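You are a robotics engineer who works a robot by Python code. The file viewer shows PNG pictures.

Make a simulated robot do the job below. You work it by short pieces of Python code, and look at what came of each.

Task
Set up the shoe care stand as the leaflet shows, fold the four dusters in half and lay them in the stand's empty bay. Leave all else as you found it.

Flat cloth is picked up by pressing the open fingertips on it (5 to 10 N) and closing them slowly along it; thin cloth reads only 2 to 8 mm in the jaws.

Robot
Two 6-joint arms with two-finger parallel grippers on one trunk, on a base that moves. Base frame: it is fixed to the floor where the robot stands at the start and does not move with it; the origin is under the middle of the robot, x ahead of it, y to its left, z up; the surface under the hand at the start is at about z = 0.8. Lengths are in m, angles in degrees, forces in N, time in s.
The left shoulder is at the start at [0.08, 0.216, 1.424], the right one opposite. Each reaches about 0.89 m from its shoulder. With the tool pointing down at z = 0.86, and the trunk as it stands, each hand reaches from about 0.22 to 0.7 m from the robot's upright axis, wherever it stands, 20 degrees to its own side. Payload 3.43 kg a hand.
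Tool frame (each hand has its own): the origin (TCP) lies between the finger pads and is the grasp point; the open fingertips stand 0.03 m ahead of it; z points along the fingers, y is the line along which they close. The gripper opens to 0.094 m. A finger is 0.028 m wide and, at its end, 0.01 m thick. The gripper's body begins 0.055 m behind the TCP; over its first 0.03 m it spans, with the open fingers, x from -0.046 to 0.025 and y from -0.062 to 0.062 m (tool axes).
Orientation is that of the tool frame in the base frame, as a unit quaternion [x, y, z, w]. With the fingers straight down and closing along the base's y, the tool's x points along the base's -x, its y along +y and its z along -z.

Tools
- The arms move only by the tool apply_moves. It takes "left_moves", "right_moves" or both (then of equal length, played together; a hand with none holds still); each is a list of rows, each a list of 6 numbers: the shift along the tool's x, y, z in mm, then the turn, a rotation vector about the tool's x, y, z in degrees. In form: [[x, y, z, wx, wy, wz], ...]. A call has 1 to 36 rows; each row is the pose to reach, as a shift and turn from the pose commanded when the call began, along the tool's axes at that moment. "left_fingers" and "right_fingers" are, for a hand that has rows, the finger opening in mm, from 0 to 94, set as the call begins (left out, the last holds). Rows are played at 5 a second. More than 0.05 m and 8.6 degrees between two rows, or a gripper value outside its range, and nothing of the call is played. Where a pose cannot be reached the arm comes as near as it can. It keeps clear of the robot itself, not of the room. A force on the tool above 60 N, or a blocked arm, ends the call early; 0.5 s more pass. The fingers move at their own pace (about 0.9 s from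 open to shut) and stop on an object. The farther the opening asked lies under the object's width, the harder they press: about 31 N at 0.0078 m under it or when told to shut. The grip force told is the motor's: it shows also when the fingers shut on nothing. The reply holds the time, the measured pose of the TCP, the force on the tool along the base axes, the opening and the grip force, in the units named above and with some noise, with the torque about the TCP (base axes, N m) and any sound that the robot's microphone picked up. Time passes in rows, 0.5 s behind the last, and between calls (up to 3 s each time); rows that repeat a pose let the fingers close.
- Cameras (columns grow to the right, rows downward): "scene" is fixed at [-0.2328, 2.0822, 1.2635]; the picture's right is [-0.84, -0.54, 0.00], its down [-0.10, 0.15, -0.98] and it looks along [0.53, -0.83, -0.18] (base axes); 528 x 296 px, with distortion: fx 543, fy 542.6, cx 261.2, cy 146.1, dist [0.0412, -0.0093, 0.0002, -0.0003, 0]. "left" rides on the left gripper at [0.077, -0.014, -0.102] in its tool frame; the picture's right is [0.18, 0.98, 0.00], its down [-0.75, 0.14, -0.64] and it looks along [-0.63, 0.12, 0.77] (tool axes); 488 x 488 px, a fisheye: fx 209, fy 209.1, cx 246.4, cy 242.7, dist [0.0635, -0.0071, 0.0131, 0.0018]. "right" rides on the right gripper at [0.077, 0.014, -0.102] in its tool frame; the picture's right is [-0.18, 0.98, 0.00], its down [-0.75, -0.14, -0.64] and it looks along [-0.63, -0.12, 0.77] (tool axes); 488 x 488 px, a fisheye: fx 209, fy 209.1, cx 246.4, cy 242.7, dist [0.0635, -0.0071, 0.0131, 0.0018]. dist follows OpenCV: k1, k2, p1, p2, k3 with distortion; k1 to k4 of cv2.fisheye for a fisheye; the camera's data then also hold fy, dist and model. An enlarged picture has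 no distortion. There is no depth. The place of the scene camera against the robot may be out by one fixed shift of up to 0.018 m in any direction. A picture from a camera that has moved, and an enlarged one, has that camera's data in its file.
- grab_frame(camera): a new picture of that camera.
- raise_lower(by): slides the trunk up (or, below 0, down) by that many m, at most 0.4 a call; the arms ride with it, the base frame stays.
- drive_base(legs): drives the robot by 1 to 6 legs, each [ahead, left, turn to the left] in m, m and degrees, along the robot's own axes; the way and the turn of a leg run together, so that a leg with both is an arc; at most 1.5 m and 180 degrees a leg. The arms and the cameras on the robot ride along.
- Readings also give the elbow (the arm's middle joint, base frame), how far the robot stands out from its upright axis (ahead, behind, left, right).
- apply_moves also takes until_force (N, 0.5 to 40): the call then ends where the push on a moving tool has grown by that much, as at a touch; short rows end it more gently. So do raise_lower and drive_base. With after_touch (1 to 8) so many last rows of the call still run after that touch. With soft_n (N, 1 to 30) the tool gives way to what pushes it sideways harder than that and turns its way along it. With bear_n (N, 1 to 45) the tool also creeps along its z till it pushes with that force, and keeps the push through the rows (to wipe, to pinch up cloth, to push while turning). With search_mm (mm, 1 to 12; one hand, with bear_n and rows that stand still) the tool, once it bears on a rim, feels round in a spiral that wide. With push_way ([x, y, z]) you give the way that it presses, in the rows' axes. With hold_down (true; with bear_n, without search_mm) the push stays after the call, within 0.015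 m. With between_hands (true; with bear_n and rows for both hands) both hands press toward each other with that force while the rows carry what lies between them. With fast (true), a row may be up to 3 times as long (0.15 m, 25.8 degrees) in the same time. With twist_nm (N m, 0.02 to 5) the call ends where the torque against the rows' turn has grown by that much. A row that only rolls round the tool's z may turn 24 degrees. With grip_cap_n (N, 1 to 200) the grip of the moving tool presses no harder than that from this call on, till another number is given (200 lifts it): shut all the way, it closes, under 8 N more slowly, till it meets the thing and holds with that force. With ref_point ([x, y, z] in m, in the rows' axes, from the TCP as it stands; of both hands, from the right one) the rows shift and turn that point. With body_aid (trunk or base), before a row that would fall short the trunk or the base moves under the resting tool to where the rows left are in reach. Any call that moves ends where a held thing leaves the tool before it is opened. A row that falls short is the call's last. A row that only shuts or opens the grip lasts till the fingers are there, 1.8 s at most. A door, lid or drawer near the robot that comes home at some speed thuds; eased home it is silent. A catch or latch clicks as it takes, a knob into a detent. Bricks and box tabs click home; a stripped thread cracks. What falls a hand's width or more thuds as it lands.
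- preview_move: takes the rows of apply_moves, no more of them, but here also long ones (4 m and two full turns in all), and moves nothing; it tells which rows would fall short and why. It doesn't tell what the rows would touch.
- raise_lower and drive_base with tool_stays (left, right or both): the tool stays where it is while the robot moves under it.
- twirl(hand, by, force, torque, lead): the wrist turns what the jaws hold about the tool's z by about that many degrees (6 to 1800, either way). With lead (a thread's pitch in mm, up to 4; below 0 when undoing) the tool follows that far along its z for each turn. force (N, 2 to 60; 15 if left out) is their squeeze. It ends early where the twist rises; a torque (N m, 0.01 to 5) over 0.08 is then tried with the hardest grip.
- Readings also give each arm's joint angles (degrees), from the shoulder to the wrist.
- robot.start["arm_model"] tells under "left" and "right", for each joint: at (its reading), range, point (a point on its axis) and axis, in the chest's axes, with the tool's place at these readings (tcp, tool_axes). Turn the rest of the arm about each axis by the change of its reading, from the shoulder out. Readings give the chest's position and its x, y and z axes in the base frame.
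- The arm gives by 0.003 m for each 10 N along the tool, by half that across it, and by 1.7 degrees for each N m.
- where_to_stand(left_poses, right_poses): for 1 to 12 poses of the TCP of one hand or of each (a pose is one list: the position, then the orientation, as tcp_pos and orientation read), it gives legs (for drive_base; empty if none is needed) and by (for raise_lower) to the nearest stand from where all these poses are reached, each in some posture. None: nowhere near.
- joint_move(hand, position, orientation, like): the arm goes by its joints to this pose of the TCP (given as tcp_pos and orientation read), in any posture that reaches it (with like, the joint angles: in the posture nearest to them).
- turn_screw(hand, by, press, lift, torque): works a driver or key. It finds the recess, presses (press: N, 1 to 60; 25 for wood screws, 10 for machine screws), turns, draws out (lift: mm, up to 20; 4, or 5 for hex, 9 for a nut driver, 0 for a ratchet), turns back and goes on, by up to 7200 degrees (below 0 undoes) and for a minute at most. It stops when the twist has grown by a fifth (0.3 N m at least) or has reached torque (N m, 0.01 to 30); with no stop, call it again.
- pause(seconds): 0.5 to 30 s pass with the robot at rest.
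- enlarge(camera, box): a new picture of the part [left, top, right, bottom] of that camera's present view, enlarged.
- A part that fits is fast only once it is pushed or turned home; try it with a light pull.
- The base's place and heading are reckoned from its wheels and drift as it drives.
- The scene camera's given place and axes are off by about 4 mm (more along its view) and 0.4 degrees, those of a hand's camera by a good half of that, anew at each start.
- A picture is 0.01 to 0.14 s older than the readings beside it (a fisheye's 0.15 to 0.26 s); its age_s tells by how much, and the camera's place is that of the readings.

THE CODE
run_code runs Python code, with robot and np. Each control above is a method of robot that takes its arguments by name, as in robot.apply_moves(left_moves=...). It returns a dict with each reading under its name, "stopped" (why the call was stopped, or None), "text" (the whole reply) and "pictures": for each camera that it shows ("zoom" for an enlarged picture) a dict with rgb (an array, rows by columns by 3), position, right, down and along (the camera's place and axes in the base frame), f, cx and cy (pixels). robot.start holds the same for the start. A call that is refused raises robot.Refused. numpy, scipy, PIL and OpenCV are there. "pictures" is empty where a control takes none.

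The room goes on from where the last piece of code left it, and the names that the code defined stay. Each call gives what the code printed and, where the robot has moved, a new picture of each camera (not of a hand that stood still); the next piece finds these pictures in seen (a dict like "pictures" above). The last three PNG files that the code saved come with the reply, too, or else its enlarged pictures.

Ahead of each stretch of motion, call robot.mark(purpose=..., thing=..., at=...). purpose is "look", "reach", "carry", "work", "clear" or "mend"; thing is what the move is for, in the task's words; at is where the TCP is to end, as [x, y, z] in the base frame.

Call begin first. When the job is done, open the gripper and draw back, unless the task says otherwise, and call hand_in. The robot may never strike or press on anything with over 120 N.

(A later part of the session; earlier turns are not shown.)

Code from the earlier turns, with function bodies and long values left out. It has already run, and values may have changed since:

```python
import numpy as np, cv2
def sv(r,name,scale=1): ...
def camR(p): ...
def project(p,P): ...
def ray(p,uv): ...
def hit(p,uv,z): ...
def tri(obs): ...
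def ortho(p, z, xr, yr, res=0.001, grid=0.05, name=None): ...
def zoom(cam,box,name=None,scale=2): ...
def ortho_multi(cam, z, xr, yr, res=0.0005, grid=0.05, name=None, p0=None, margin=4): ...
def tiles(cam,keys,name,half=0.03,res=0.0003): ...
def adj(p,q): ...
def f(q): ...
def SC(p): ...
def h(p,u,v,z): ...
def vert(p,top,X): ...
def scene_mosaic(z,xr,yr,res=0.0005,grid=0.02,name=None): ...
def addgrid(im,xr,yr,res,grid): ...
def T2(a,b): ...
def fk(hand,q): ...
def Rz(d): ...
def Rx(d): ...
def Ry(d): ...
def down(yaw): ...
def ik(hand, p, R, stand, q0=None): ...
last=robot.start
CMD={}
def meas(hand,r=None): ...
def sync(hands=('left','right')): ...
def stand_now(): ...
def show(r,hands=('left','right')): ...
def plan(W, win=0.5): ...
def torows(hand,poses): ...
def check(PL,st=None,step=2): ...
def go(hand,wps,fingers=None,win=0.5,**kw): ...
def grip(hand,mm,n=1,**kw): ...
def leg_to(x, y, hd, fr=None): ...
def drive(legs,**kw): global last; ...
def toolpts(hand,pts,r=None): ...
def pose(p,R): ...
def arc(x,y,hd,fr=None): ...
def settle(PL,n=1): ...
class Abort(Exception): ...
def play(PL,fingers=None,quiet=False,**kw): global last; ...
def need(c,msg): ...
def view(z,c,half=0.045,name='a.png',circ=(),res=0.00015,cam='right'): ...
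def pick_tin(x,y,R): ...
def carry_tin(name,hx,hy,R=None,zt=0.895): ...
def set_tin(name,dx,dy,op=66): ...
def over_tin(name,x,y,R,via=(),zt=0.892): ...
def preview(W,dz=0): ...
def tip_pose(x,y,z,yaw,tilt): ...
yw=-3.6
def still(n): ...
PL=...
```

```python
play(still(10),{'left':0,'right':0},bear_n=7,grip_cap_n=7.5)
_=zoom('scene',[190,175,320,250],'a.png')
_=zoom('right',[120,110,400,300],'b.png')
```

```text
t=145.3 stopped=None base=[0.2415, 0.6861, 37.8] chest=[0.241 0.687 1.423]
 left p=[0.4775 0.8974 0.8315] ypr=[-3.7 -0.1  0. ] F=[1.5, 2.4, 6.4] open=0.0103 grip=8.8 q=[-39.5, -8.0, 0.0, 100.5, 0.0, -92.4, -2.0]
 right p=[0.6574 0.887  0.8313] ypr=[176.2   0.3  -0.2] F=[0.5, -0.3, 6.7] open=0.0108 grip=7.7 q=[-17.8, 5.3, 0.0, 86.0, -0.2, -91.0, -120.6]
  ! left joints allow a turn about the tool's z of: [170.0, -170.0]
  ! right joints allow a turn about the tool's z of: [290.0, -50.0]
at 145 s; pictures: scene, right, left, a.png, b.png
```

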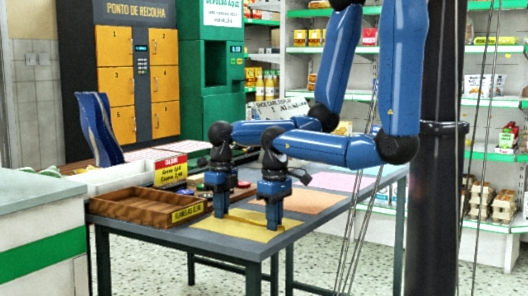

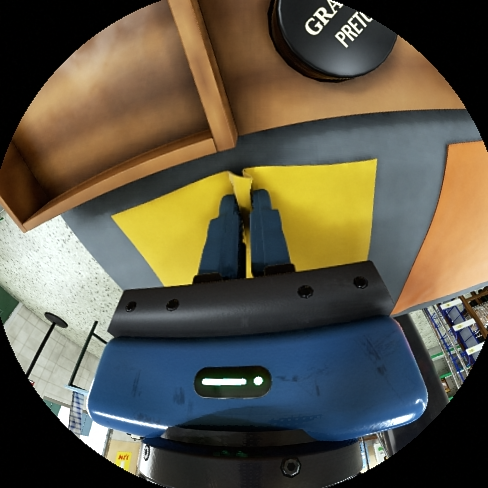

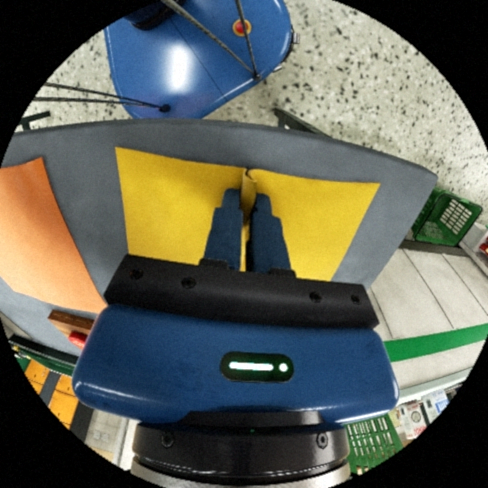

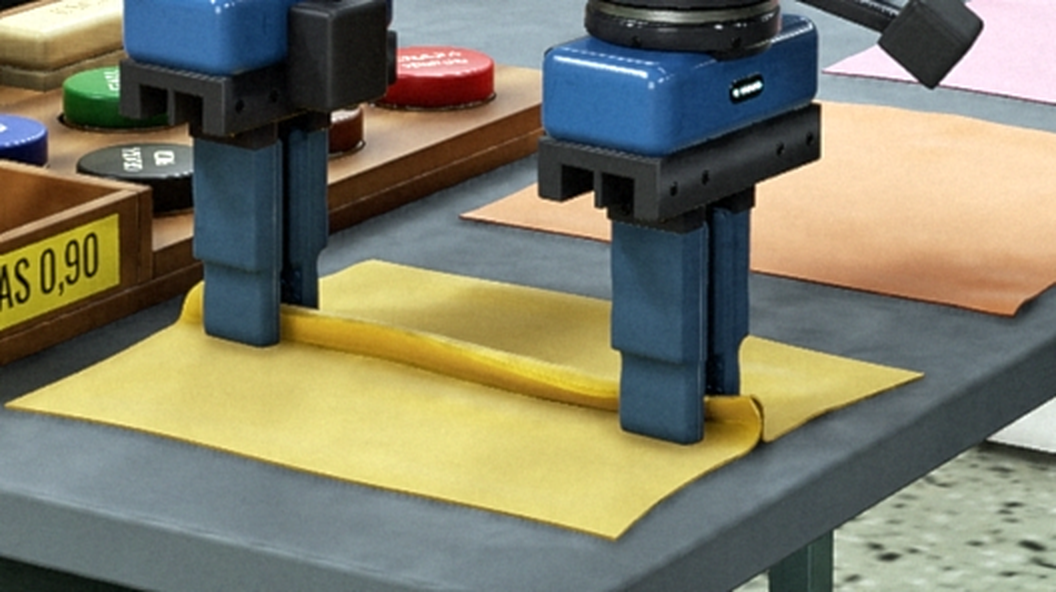

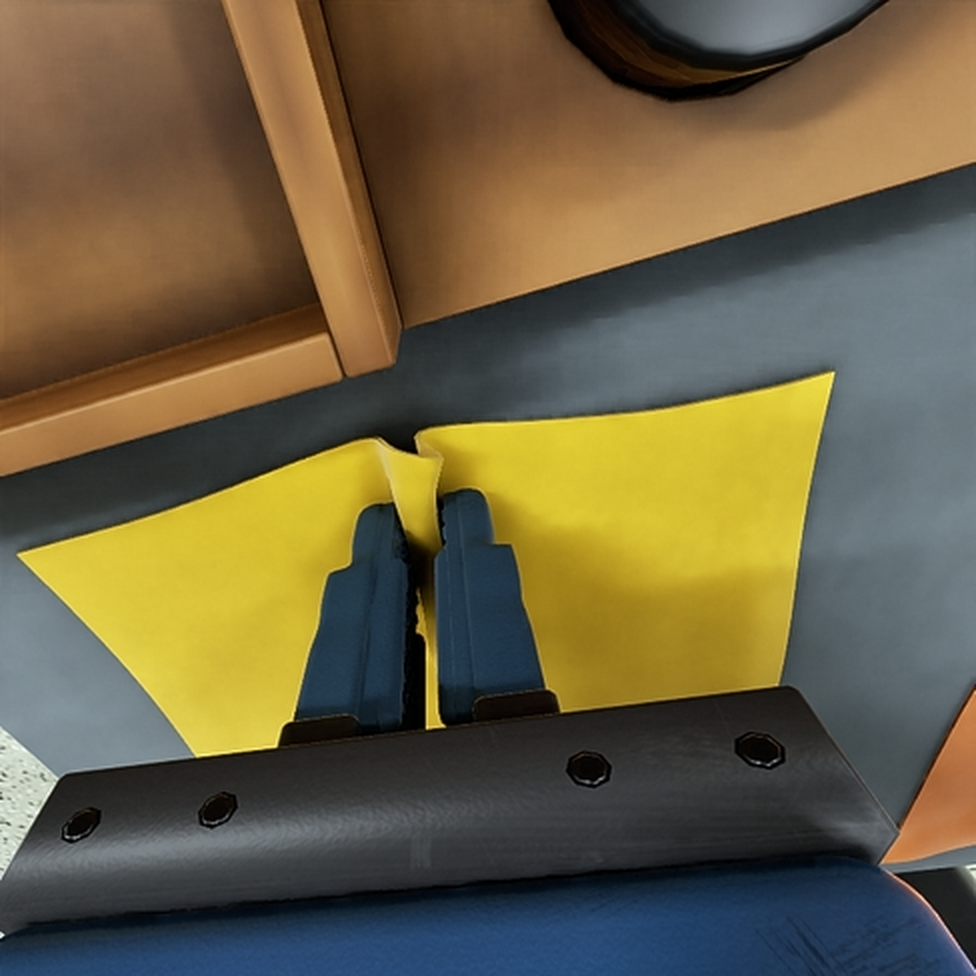

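```python
_=ortho_multi('right',0.8015,(0.56,0.72),(0.76,1.02),0.0004,0.02,'a.png')
_=ortho_multi('left',0.8015,(0.42,0.58),(0.76,1.02),0.0004,0.02,'b.png')
play(still(2),{'left':0,'right':0},grip_cap_n=22)
pl,Rl=CMD['left']; pr,Rr=CMD['right']
PL=plan({'left':[(pl+[0,0,0.03],Rl,0.05),(pl+[0,0,0.122],Rl,0.08)],'right':[(pr+[0,0,0.03],Rr,0.05),(pr+[0,0,0.122],Rr,0.08)]},win=0.4); check(PL)
play(settle(PL,1))
_=zoom('scene',[190,160,320,250],'c.png')
```

```text
t=146.4 stopped=None base=[0.2415, 0.6861, 37.8] chest=[0.241 0.687 1.423]
 left p=[0.4774 0.8974 0.8315] ypr=[-3.7 -0.3  0.1] F=[2.8, 0.1, 5.4] open=0.0094 grip=20.2 q=[-39.6, -8.2, 0.0, 100.6, -0.1, -92.2, -1.9]
 right p=[0.6574 0.8871 0.8313] ypr=[ 1.762e+02  5.000e-01 -1.000e-01] F=[0.4, -0.2, 7.1] open=0.0099 grip=16.2 q=[-17.9, 5.3, 0.0, 86.0, -0.2, -91.0, -120.5]
  ! left joints allow a turn about the tool's z of: [170.0, -170.0]
  ! right joints allow a turn about the tool's z of: [290.0, -50.0]
check left 11 rows; worst 0.0 qmin [ -39.   -8.    0.  101.    0. -115.   -2.] qmax [-39.  -6.   0. 120.   0. -93.  -2.] elbow zmin 1.06
check right 11 rows; worst 0.0 qmin [ -18.    5.    0.   86.   -0. -113. -121.] qmax [ -18.    7.    0.  106.   -0.  -91. -121.] elbow zmin 1.07
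t=149.0 stopped=None base=[0.2415, 0.6861, 37.8] chest=[0.242 0.688 1.424]
 left p=[0.4771 0.8979 0.9516] ypr=[-3.6  0.1 -0.2] F=[-0.3, 0.2, -0.3] open=0.0094 grip=19.9 q=[-39.4, -5.9, 0.0, 120.3, 0.2, -114.5, -2.0]
 right p=[0.6573 0.887  0.9503] ypr=[ 1.762e+02  3.000e-01 -1.000e-01] F=[0.6, -0.5, -2.8] open=0.0097 grip=18.4 q=[-17.9, 6.8, 0.0, 105.7, -0.2, -112.2, -120.6]
  ! left joints allow a turn about the tool's z of: [170.0, -170.0]
  ! right joints allow a turn about the tool's z of: [290.0, -50.0]
at 150 s; pictures: scene, right, left, a.png, b.png, c.png
```

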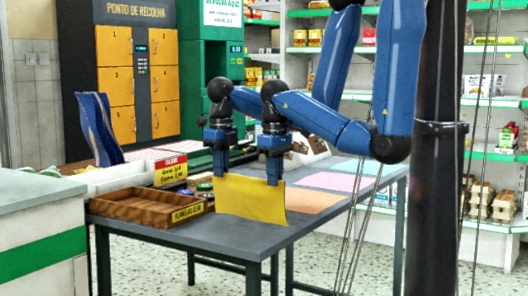

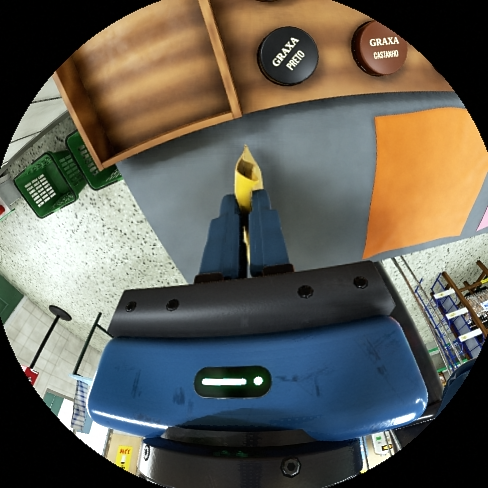

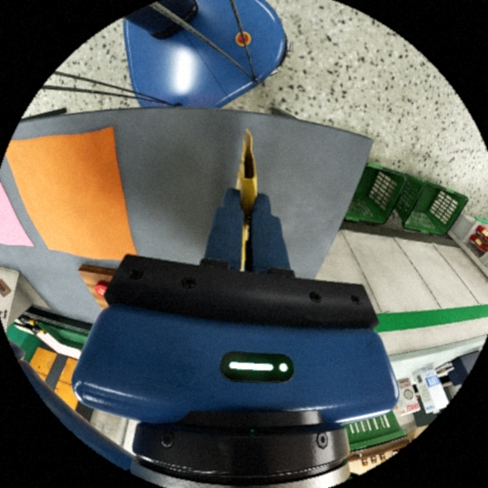

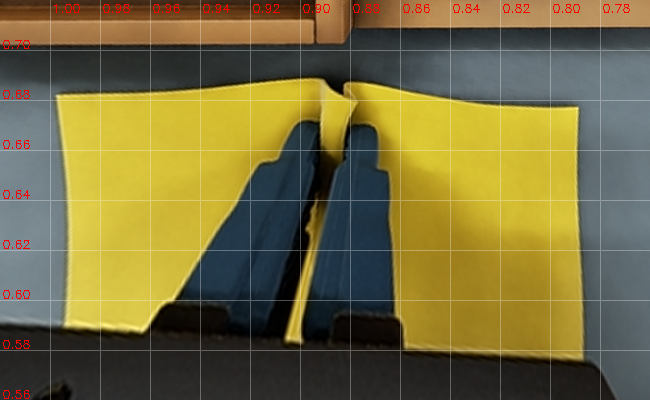

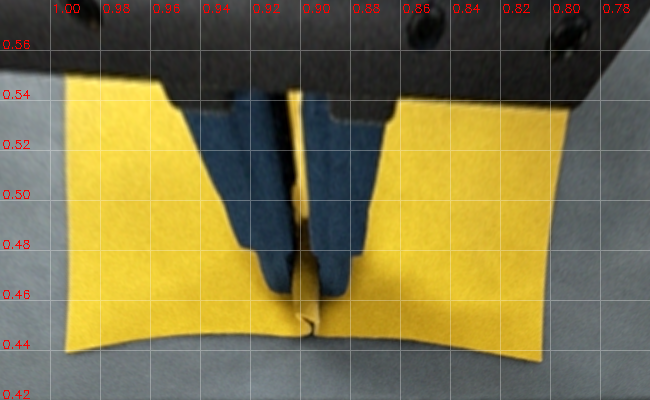

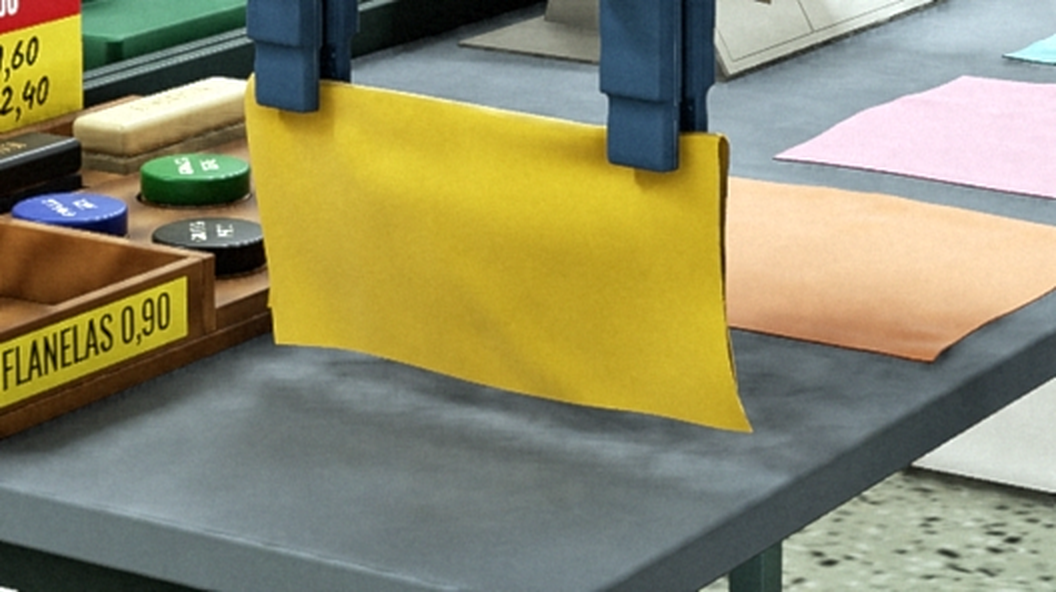

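```python
_=ortho_multi('right',0.8445,(0.69,0.90),(0.84,1.08),0.0003,0.01,'a.png')
zq=zoom('scene',[190,160,320,250])
for uv in [(274,344),(752,432),(500,390)]:
    r=ray(SC(zq),(uv[0]/2,uv[1]/2)); o=SC(zq)['position']; print((o+r*(0.905-o[1])/r[1]).round(3))
def tips(r=None):
    return [meas(h_,r)[0]+0.03*meas(h_,r)[1][:,2] for h_ in ('left','right')]
tl,tr=tips(); D=np.linalg.norm(tr-tl); print(tl,tr,D)
def asm(c,yaw=0,pitch=0,tl=0,tr=0,v=0.15,d=None):
    A=Rz(yaw)@Ry(pitch); d=d or D; out={}
    for h_,s,t,y0 in (('left',-1,tl,0),('right',1,tr,180)):
        R=A@Rx(t)@down(y0); out[h_]=(np.array(c)+s*A@np.array([d/2,0,0])-0.03*R[:,2],R,v)
    return out
def both(L): return {h_:[w[h_] for w in L] for h_ in ('left','right')}
Wc=both([asm((0.585,0.91,0.972),-2,-10,0,5,0.1),asm((0.72,0.97,0.985),0,-9,5,20,0.14),asm((0.857,1.022,1.0),0.3,0,10,33,0.12)])
PL=plan(Wc,0.6); check(PL)
sv_=dict(CMD)
for h_ in CMD: CMD[h_]=(Wc[h_][-1][0]-[0,0,0.08],Wc[h_][-1][1])
Wl=both([asm((0.857,1.005,0.905),0.3,0,10,32,0.05),asm((0.857,0.965,0.868),0.3,0,10,28,0.05),asm((0.857,0.935,0.838),0.3,0,12,24,0.05),asm((0.857,0.924,0.826),0.3,0,12,22,0.04)])
PL2=plan(Wl,0.4); st=stand_now(); check(PL2,(st[0],st[1],st[2],st[3]-0.08))
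CMD.update(sv_)
r=robot.preview_move(left_moves=torows('left',PL['left']),right_moves=torows('right',PL['right'])); print(r['text'])
```

```text
[0.674 0.905 0.814]
[0.44  0.905 0.817]
[0.558 0.905 0.813]
[0.47703634 0.89778197 0.9216003 ] [0.65748196 0.88705405 0.9203006 ] 0.18076891380503263
check left 18 rows; worst 0.0 qmin [ -39.   -7.    0.   59.  -10. -114.   -9.] qmax [ -31.   45.    0.  125.    0. -102.   -2.] elbow zmin 1.06
check right 18 rows; worst 0.0 qmin [ -19.    7.    0.   50.   -5. -114. -149.] qmax [   5.   46.    0.  113.   28.  -78. -121.] elbow zmin 1.07
check left 17 rows; worst 0.0 qmin [ -41.   43.    0.   43.  -12. -102.   -9.] qmax [-31.  44.   0.  59. -10. -88.   4.] elbow zmin 1.10
check right 17 rows; worst 0.0 qmin [   5.   40.    0.   49.   20.  -79. -155.] qmax [  10.   46.    0.   52.   28.  -79. -149.] elbow zmin 1.09
every row is in reach
at 151 s; pictures: scene, a.png
```

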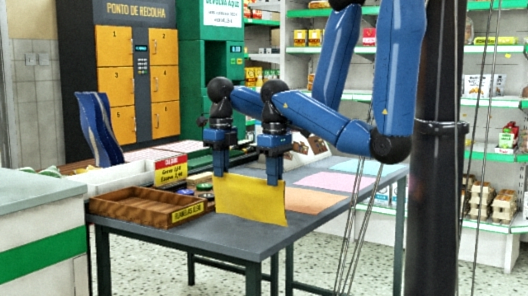

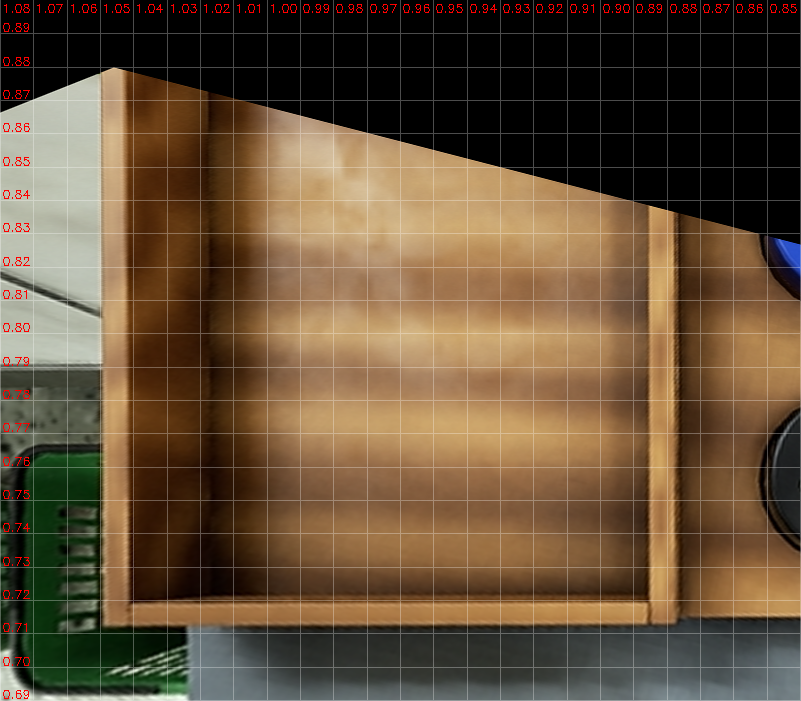

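```python
robot.mark(purpose='carry',thing='folded yellow duster into the bay',at=[0.95,0.913,0.854])
Wc=both([asm((0.585,0.91,0.972),-2,-10,0,5,0.1),asm((0.72,0.97,0.988),0,-9,5,20,0.14),asm((0.86,1.02,1.005),0.3,0,10,33,0.12)])
PL=plan(Wc,0.6); play(PL)
def trunk(by,**kw):
    global last
    last=robot.raise_lower(by=by,**kw); sync(); show(last); return last
trunk(-0.08)
print(tips())
_=zoom('scene',[80,150,220,235],'a.png')
_=zoom('right',[100,40,400,280],'b.png')
_=zoom('left',[100,40,400,280],'c.png')
```

```text
t=155.1 stopped=None base=[0.2415, 0.6861, 37.8] chest=[0.243 0.688 1.424]
 left p=[0.7696 1.0147 1.0315] ypr=[ 0.6 -0.1 10.1] F=[1.1, 0.4, -0.8] open=0.0094 grip=20.2 q=[-31.0, 45.2, 0.0, 58.5, -10.3, -102.3, -8.5]
 right p=[0.9513 1.0042 1.025 ] ypr=[-179.5   -0.5  -33. ] F=[-1.3, -0.6, -0.8] open=0.0085 grip=17.7 q=[5.5, 47.0, 0.0, 48.6, 28.3, -78.4, -149.6]
  ! left joints allow a turn about the tool's z of: [160.0, -180.0]
  ! right joints allow a turn about the tool's z of: [320.0, -20.0]
Traceback (most recent call last):
  File "code58", line 4, in <module>
    PL=plan(Wc,0.6); play(PL)
                     ~~~~^^^^
  File "code32", line 17, in play
    if np.linalg.norm(meas(h_)[0]-CMD[h_][0])>0.005: show(last,hands); raise Abort('fell short of %s'%CMD[h_][0].round(4))
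                                                                       ^^^^^^^^^^^^^^^^^^^^^^^^^^^^^^^^^^^^^^^^^^^^^^^^^^^
Abort: fell short of [0.9505 1.0041 1.0302]
at 155 s; pictures: scene, right, left
```

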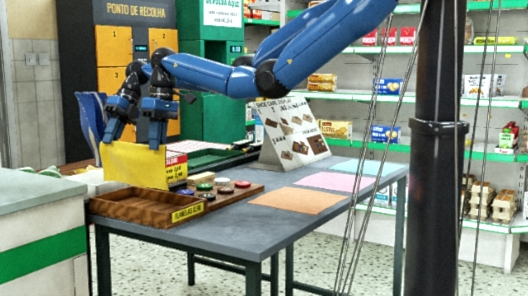

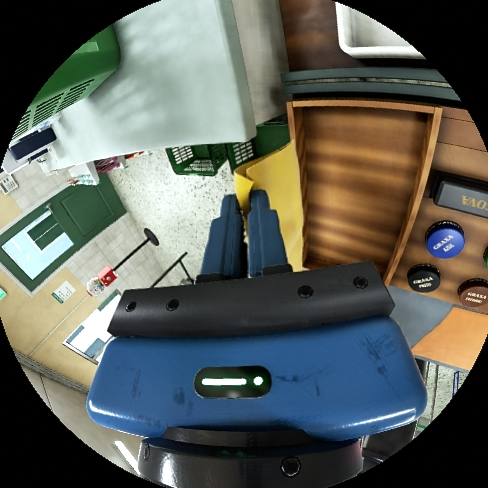

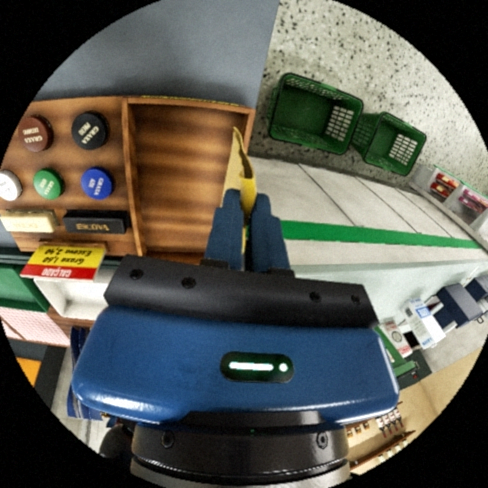

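```python
sync()
def trunk(by,**kw):
    global last
    last=robot.raise_lower(by=by,**kw); sync(); show(last); return last
print(tips())
zA=zoom('scene',[80,125,200,215],'a.png')
zB=zoom('right',[200,90,340,230],'b.png')
zC=zoom('left',[170,80,310,220],'c.png')
```

```text
[array([0.76957359, 1.01996001, 1.00196474]), array([0.95096131, 1.0205344 , 0.99983906])]
at 155 s; pictures: a.png, b.png, c.png
```

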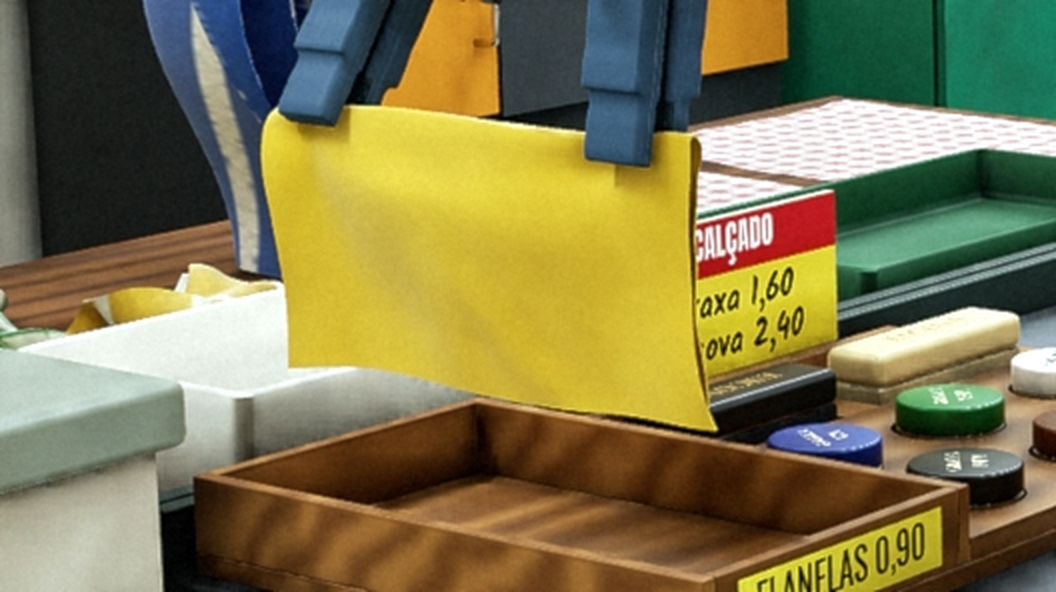

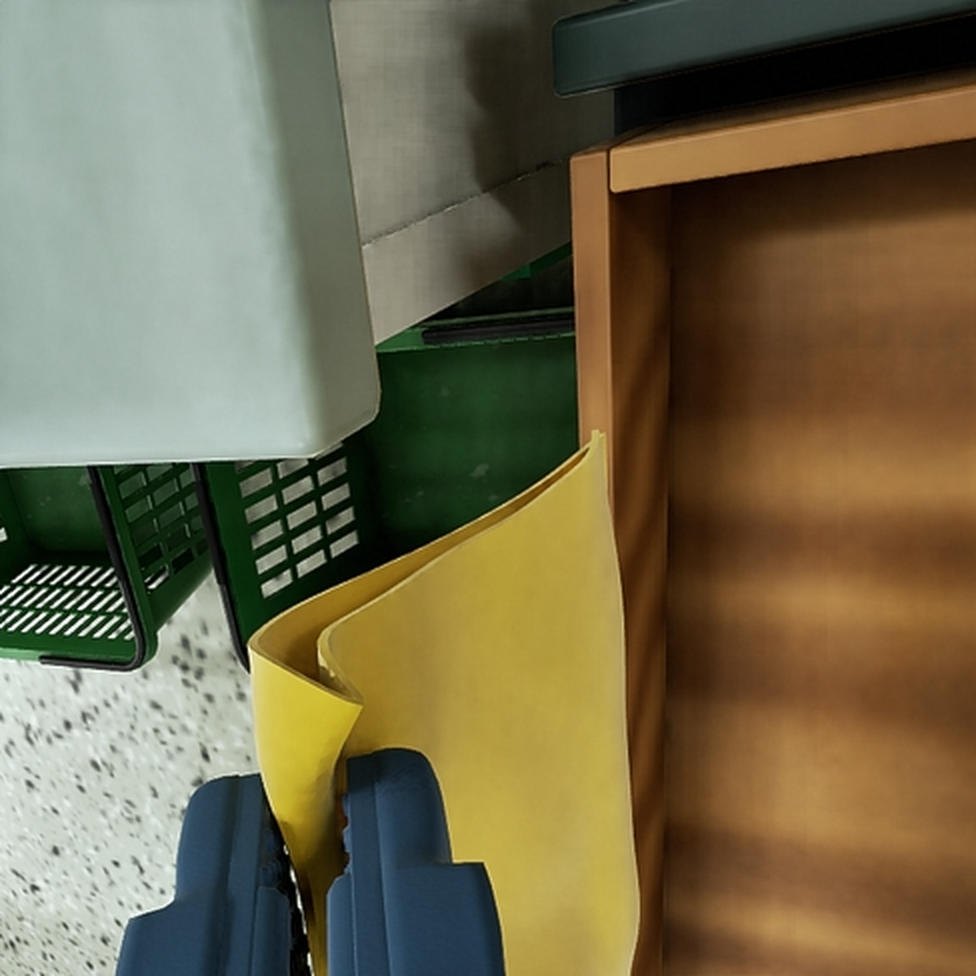

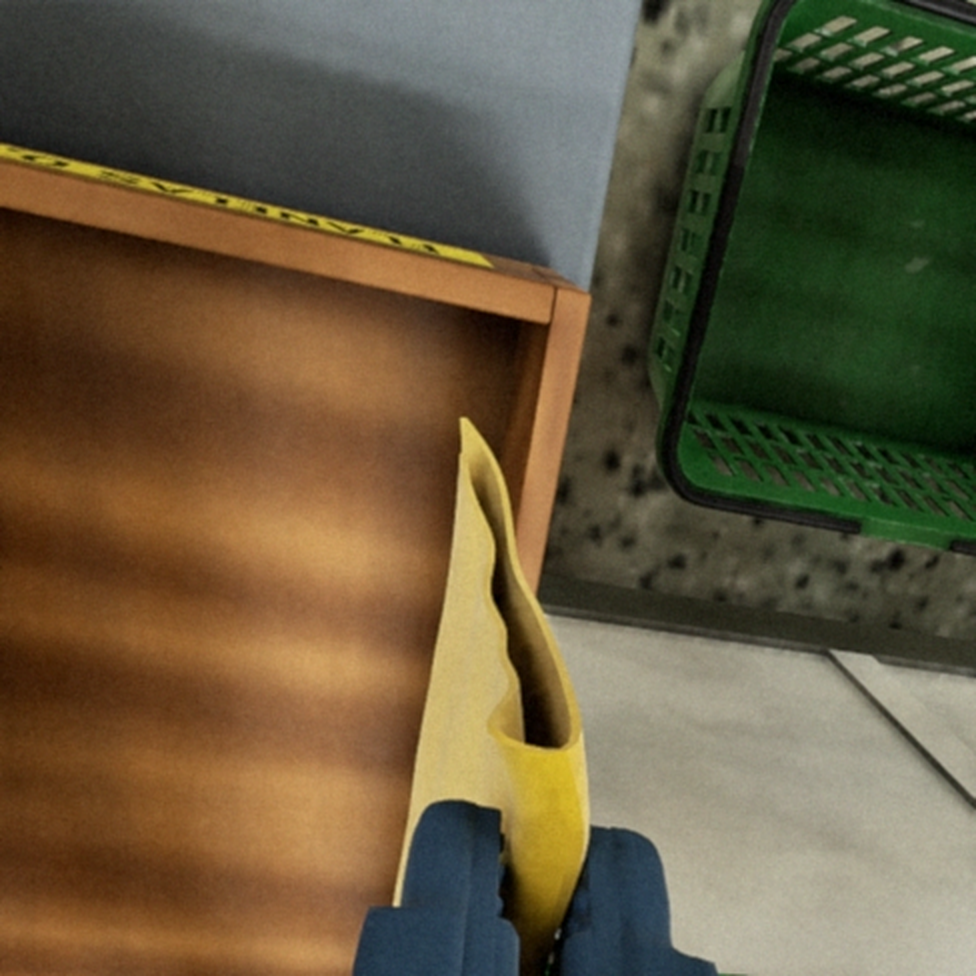

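```python
trunk(-0.08)
Wl=both([asm((0.86,1.005,0.907),0.3,0,10,32,0.05),asm((0.86,0.965,0.868),0.3,0,10,28,0.05),asm((0.86,0.935,0.838),0.3,0,12,24,0.05),asm((0.86,0.924,0.826),0.3,0,12,22,0.04)])
PL=plan(Wl,0.4); check(PL)
r=robot.preview_move(left_moves=torows('left',PL['left']),right_moves=torows('right',PL['right'])); print(r['text'])
need('every row' in r['text'],'preview')
play(settle(PL,1))
print(tips())
zA=zoom('scene',[80,150,220,235],'a.png')
zB=zoom('right',[60,30,340,260],'b.png')
zC=zoom('left',[170,30,450,260],'c.png')
```

```text
t=157.0 stopped=None base=[0.2415, 0.6861, 37.8] chest=[0.243 0.688 1.344]
 left p=[0.7701 1.015  0.9516] ypr=[ 0.6 -0.1 10.1] F=[0.4, 1.8, 1.4] open=0.0094 grip=19.5 q=[-31.0, 45.3, 0.0, 58.3, -10.3, -102.2, -8.5]
 right p=[0.9515 1.0047 0.946 ] ypr=[-179.5   -0.3  -33. ] F=[0.6, -0.4, 1.2] open=0.0085 grip=17.6 q=[5.5, 47.1, 0.0, 48.5, 28.3, -78.4, -149.5]
check left 17 rows; worst 0.0 qmin [ -41.   44.    0.   41.  -12. -102.   -8.] qmax [-31.  45.   0.  58. -10. -87.   4.] elbow zmin 1.11
check right 17 rows; worst 0.0 qmin [   6.   41.    0.   47.   20.  -79. -155.] qmax [  10.   47.    0.   51.   28.  -78. -150.] elbow zmin 1.09
every row is in reach
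t=161.5 stopped=None base=[0.2415, 0.6861, 37.8] chest=[0.243 0.688 1.344]
 left p=[0.7684 0.9171 0.8553] ypr=[ 0.1  0.3 11.8] F=[1.7, 2.1, -1.5] open=0.0094 grip=19.9 q=[-40.9, 45.0, 0.0, 41.3, -11.8, -87.3, 3.8]
 right p=[0.9503 0.9127 0.853 ] ypr=[-179.6   -0.2  -22.3] F=[1.0, 1.1, 1.0] open=0.0085 grip=17.8 q=[10.2, 40.4, 0.0, 47.4, 20.1, -78.0, -155.2]
  ! left joints allow a turn about the tool's z of: [170.0, -160.0]
  ! right joints allow a turn about the tool's z of: [320.0, -10.0]
[array([0.76821484, 0.92324496, 0.82593667]), array([0.95014748, 0.9240639 , 0.82523602])]
at 161 s; pictures: scene, right, left, a.png, b.png, c.png
```

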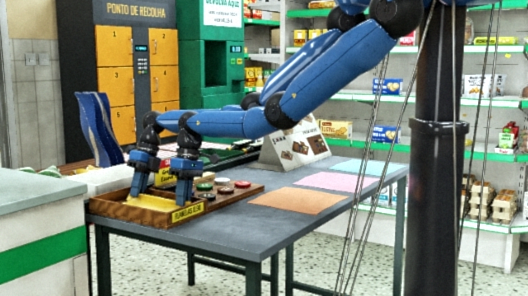

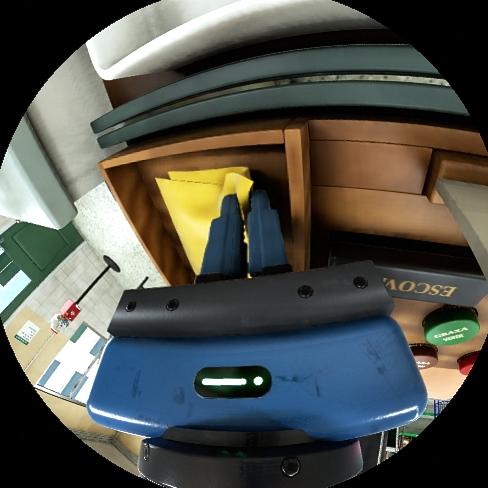

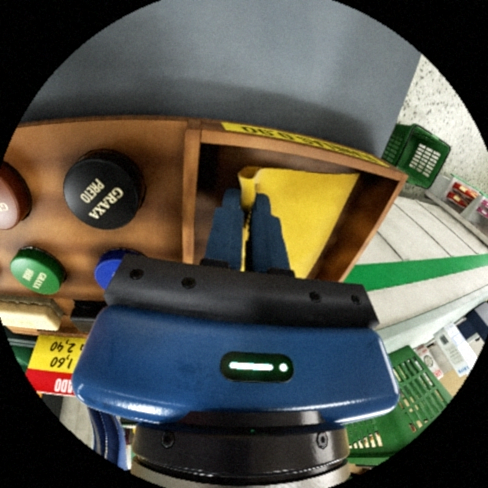

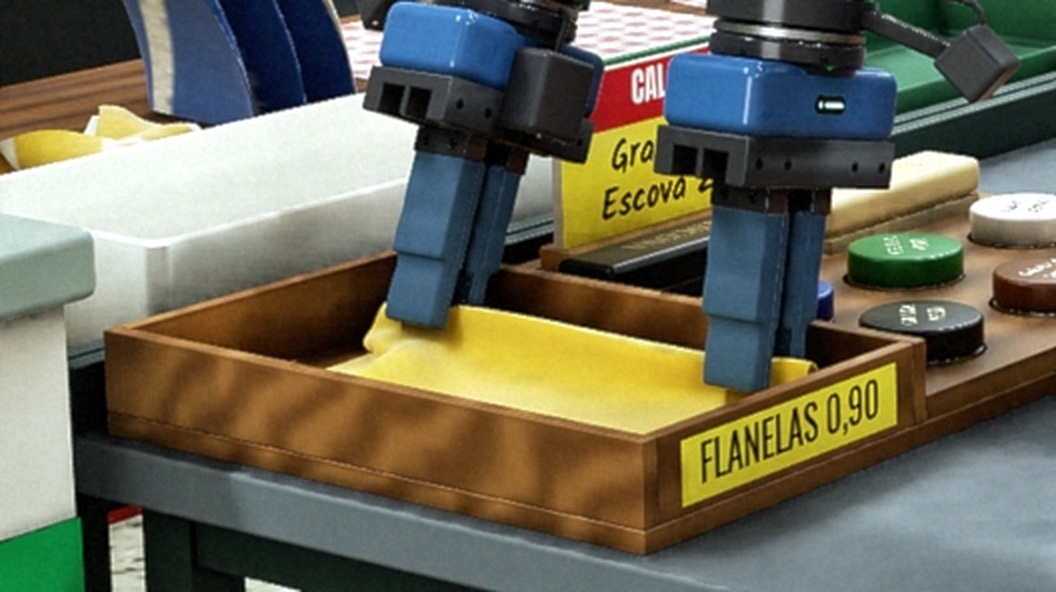

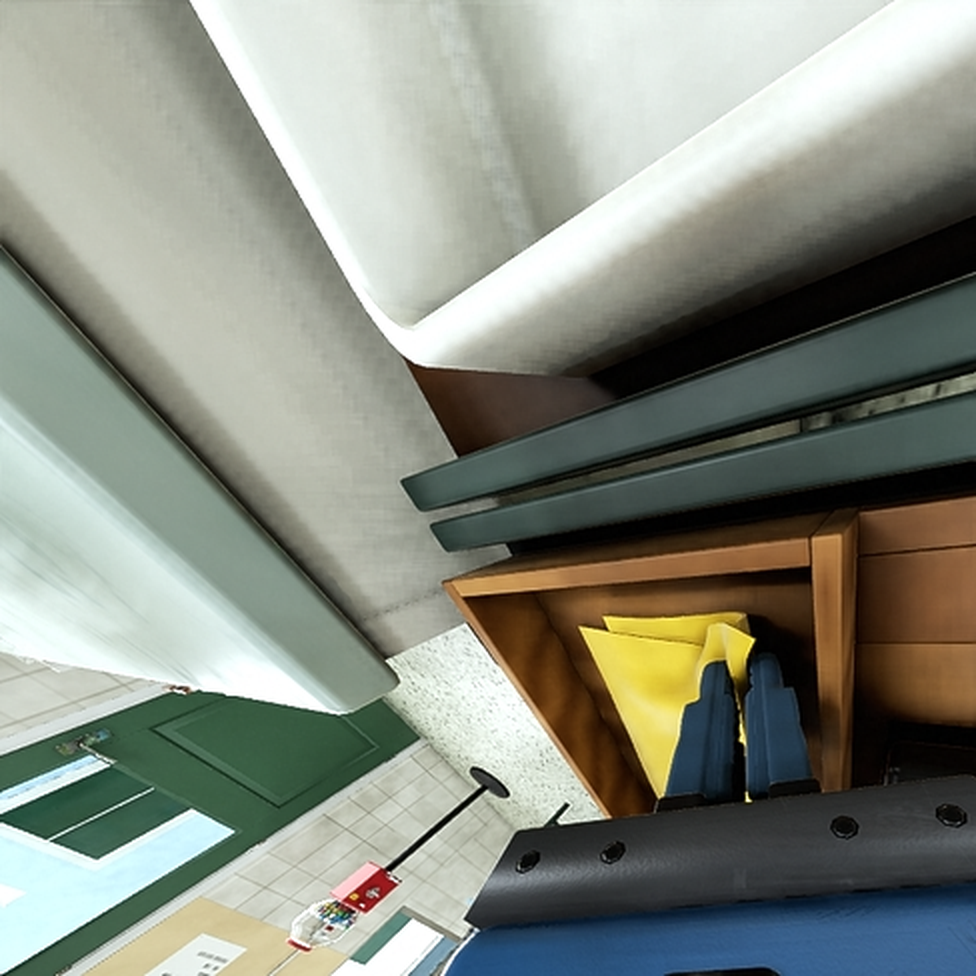

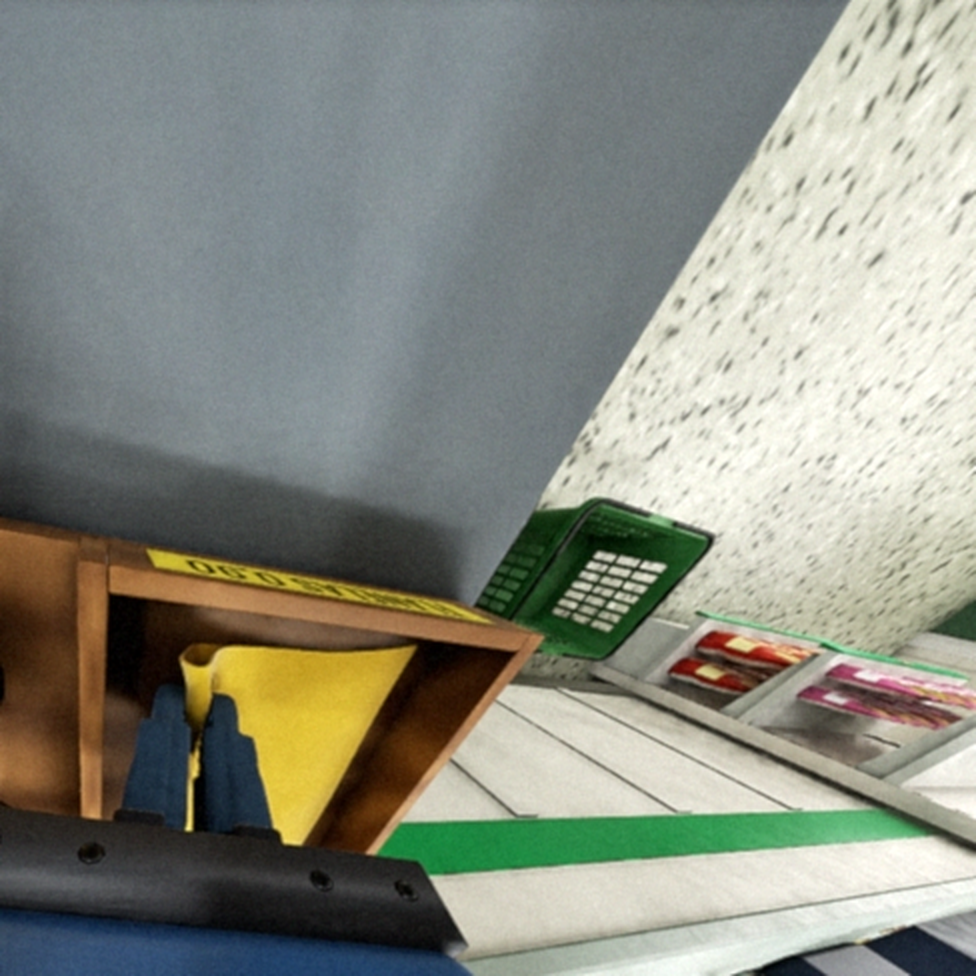

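```python
_=ortho_multi('right',0.813,(0.90,1.02),(0.87,1.06),0.0003,0.01,'b.png')
robot.mark(purpose='clear',thing='yellow duster',at=[0.95,0.913,0.945])
PL=plan(both([asm((0.86,0.924,0.832),0.3,0,12,22,0.02)]),0.2)
play(settle(PL,1),{'left':25,'right':25})
trunk(0.08)
zA=zoom('scene',[80,165,220,235],'a.png')
_=ortho_multi('left',0.815,(0.70,0.92),(0.86,1.07),0.0003,0.01,'c.png')
```

```text
t=162.5 stopped=None base=[0.2415, 0.6861, 37.8] chest=[0.243 0.688 1.344]
 left p=[0.7685 0.9171 0.8613] ypr=[ 0.1  0.3 11.8] F=[0.6, 0.8, -2.3] open=0.0253 grip=0.1 q=[-40.9, 44.7, 0.0, 42.9, -11.8, -88.6, 3.5]
 right p=[0.9504 0.9127 0.8592] ypr=[-179.6    0.2  -21.8] F=[1.5, 0.0, -0.4] open=0.0246 grip=0.0 q=[10.0, 40.2, 0.0, 49.1, 19.5, -79.3, -154.6]
  ! left joints allow a turn about the tool's z of: [170.0, -160.0]
  ! right joints allow a turn about the tool's z of: [320.0, -10.0]
t=164.1 stopped=None base=[0.2414, 0.686, 37.8] chest=[0.243 0.688 1.423]
 left p=[0.7687 0.9169 0.9409] ypr=[ 0.1  0.3 11.8] F=[0.6, 0.5, 0.6] open=0.0253 grip=0.1 q=[-40.9, 44.7, 0.0, 42.9, -11.8, -88.6, 3.6]
 right p=[0.9501 0.9129 0.9388] ypr=[-1.795e+02  1.000e-01 -2.170e+01] F=[1.0, -0.4, -2.1] open=0.0246 grip=0.1 q=[10.0, 40.2, 0.0, 49.1, 19.5, -79.4, -154.5]
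at 164 s; pictures: scene, right, left, b.png, a.png, c.png
```

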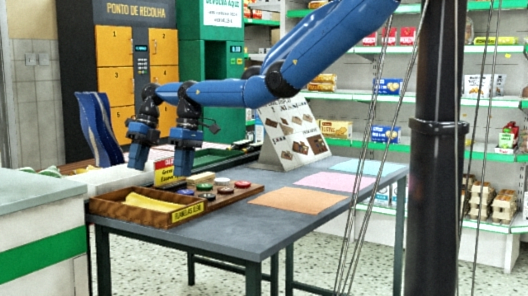

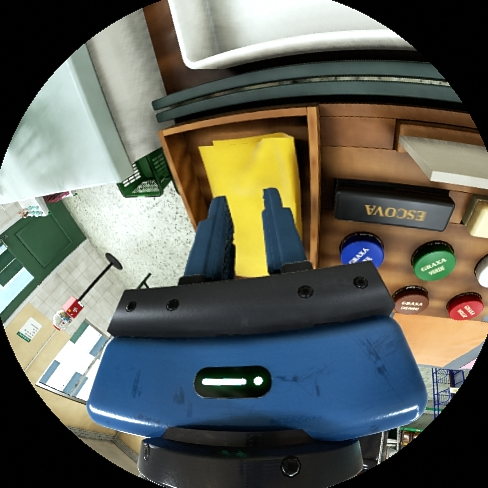

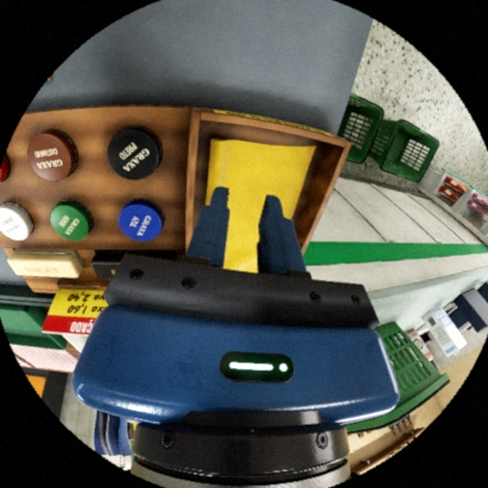

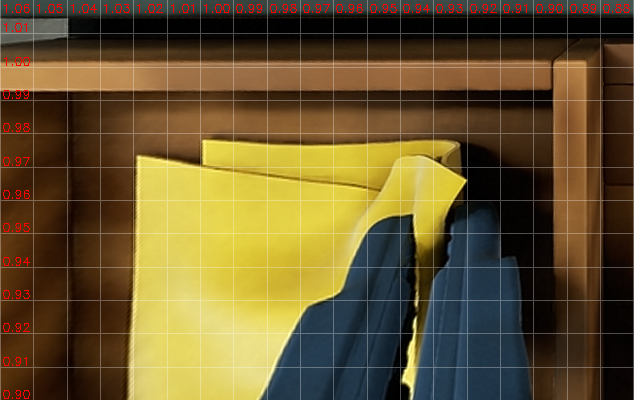

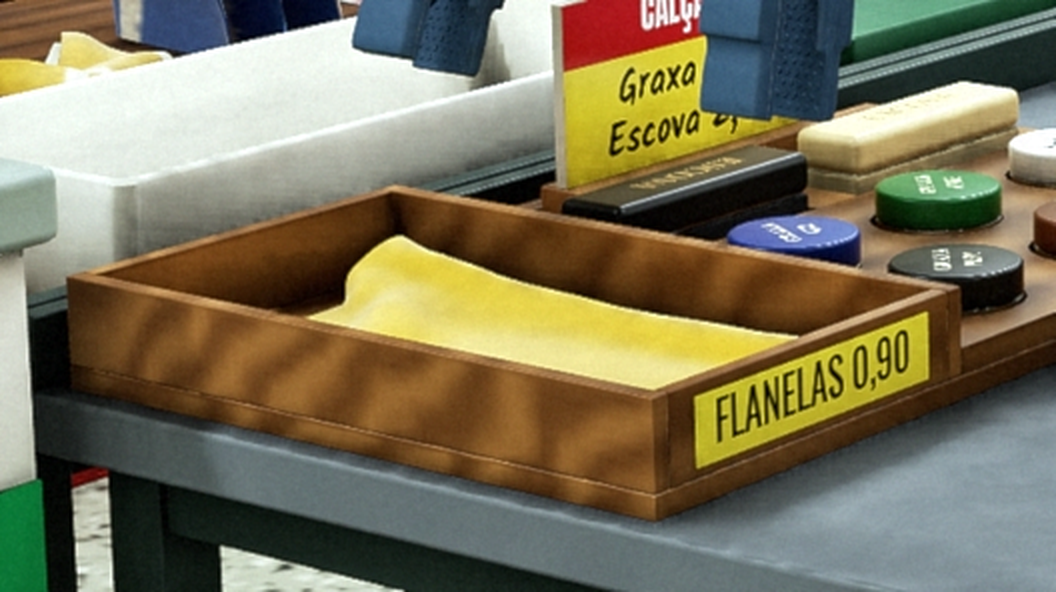

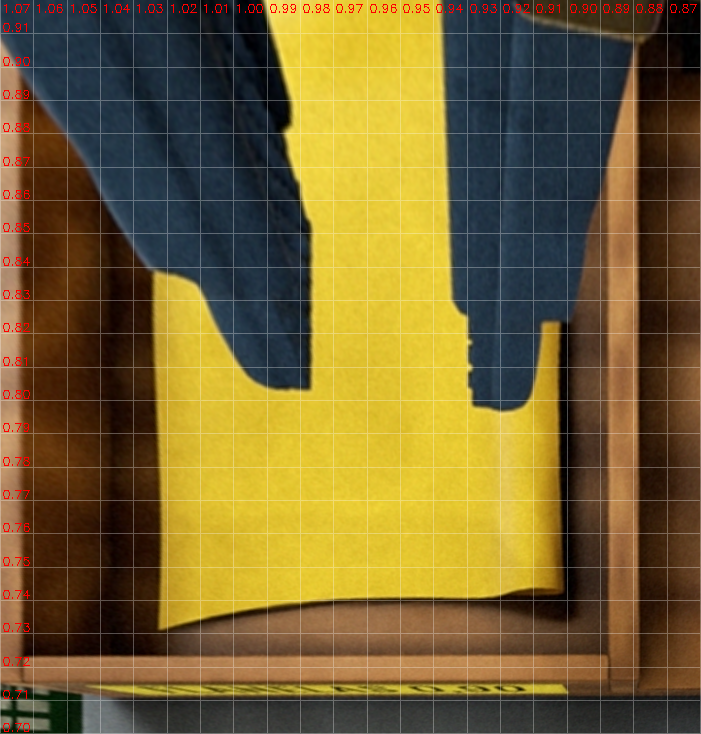

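```python
zB=zoom('right',[180,110,320,230],'a.png')
_=ortho(zB,0.813,(0.88,1.02),(0.87,1.06),0.0002,0.01,'b.png')
zA=zoom('scene',[105,180,193,225],'c.png')
```

```text
at 164 s; pictures: a.png, b.png, c.png
```

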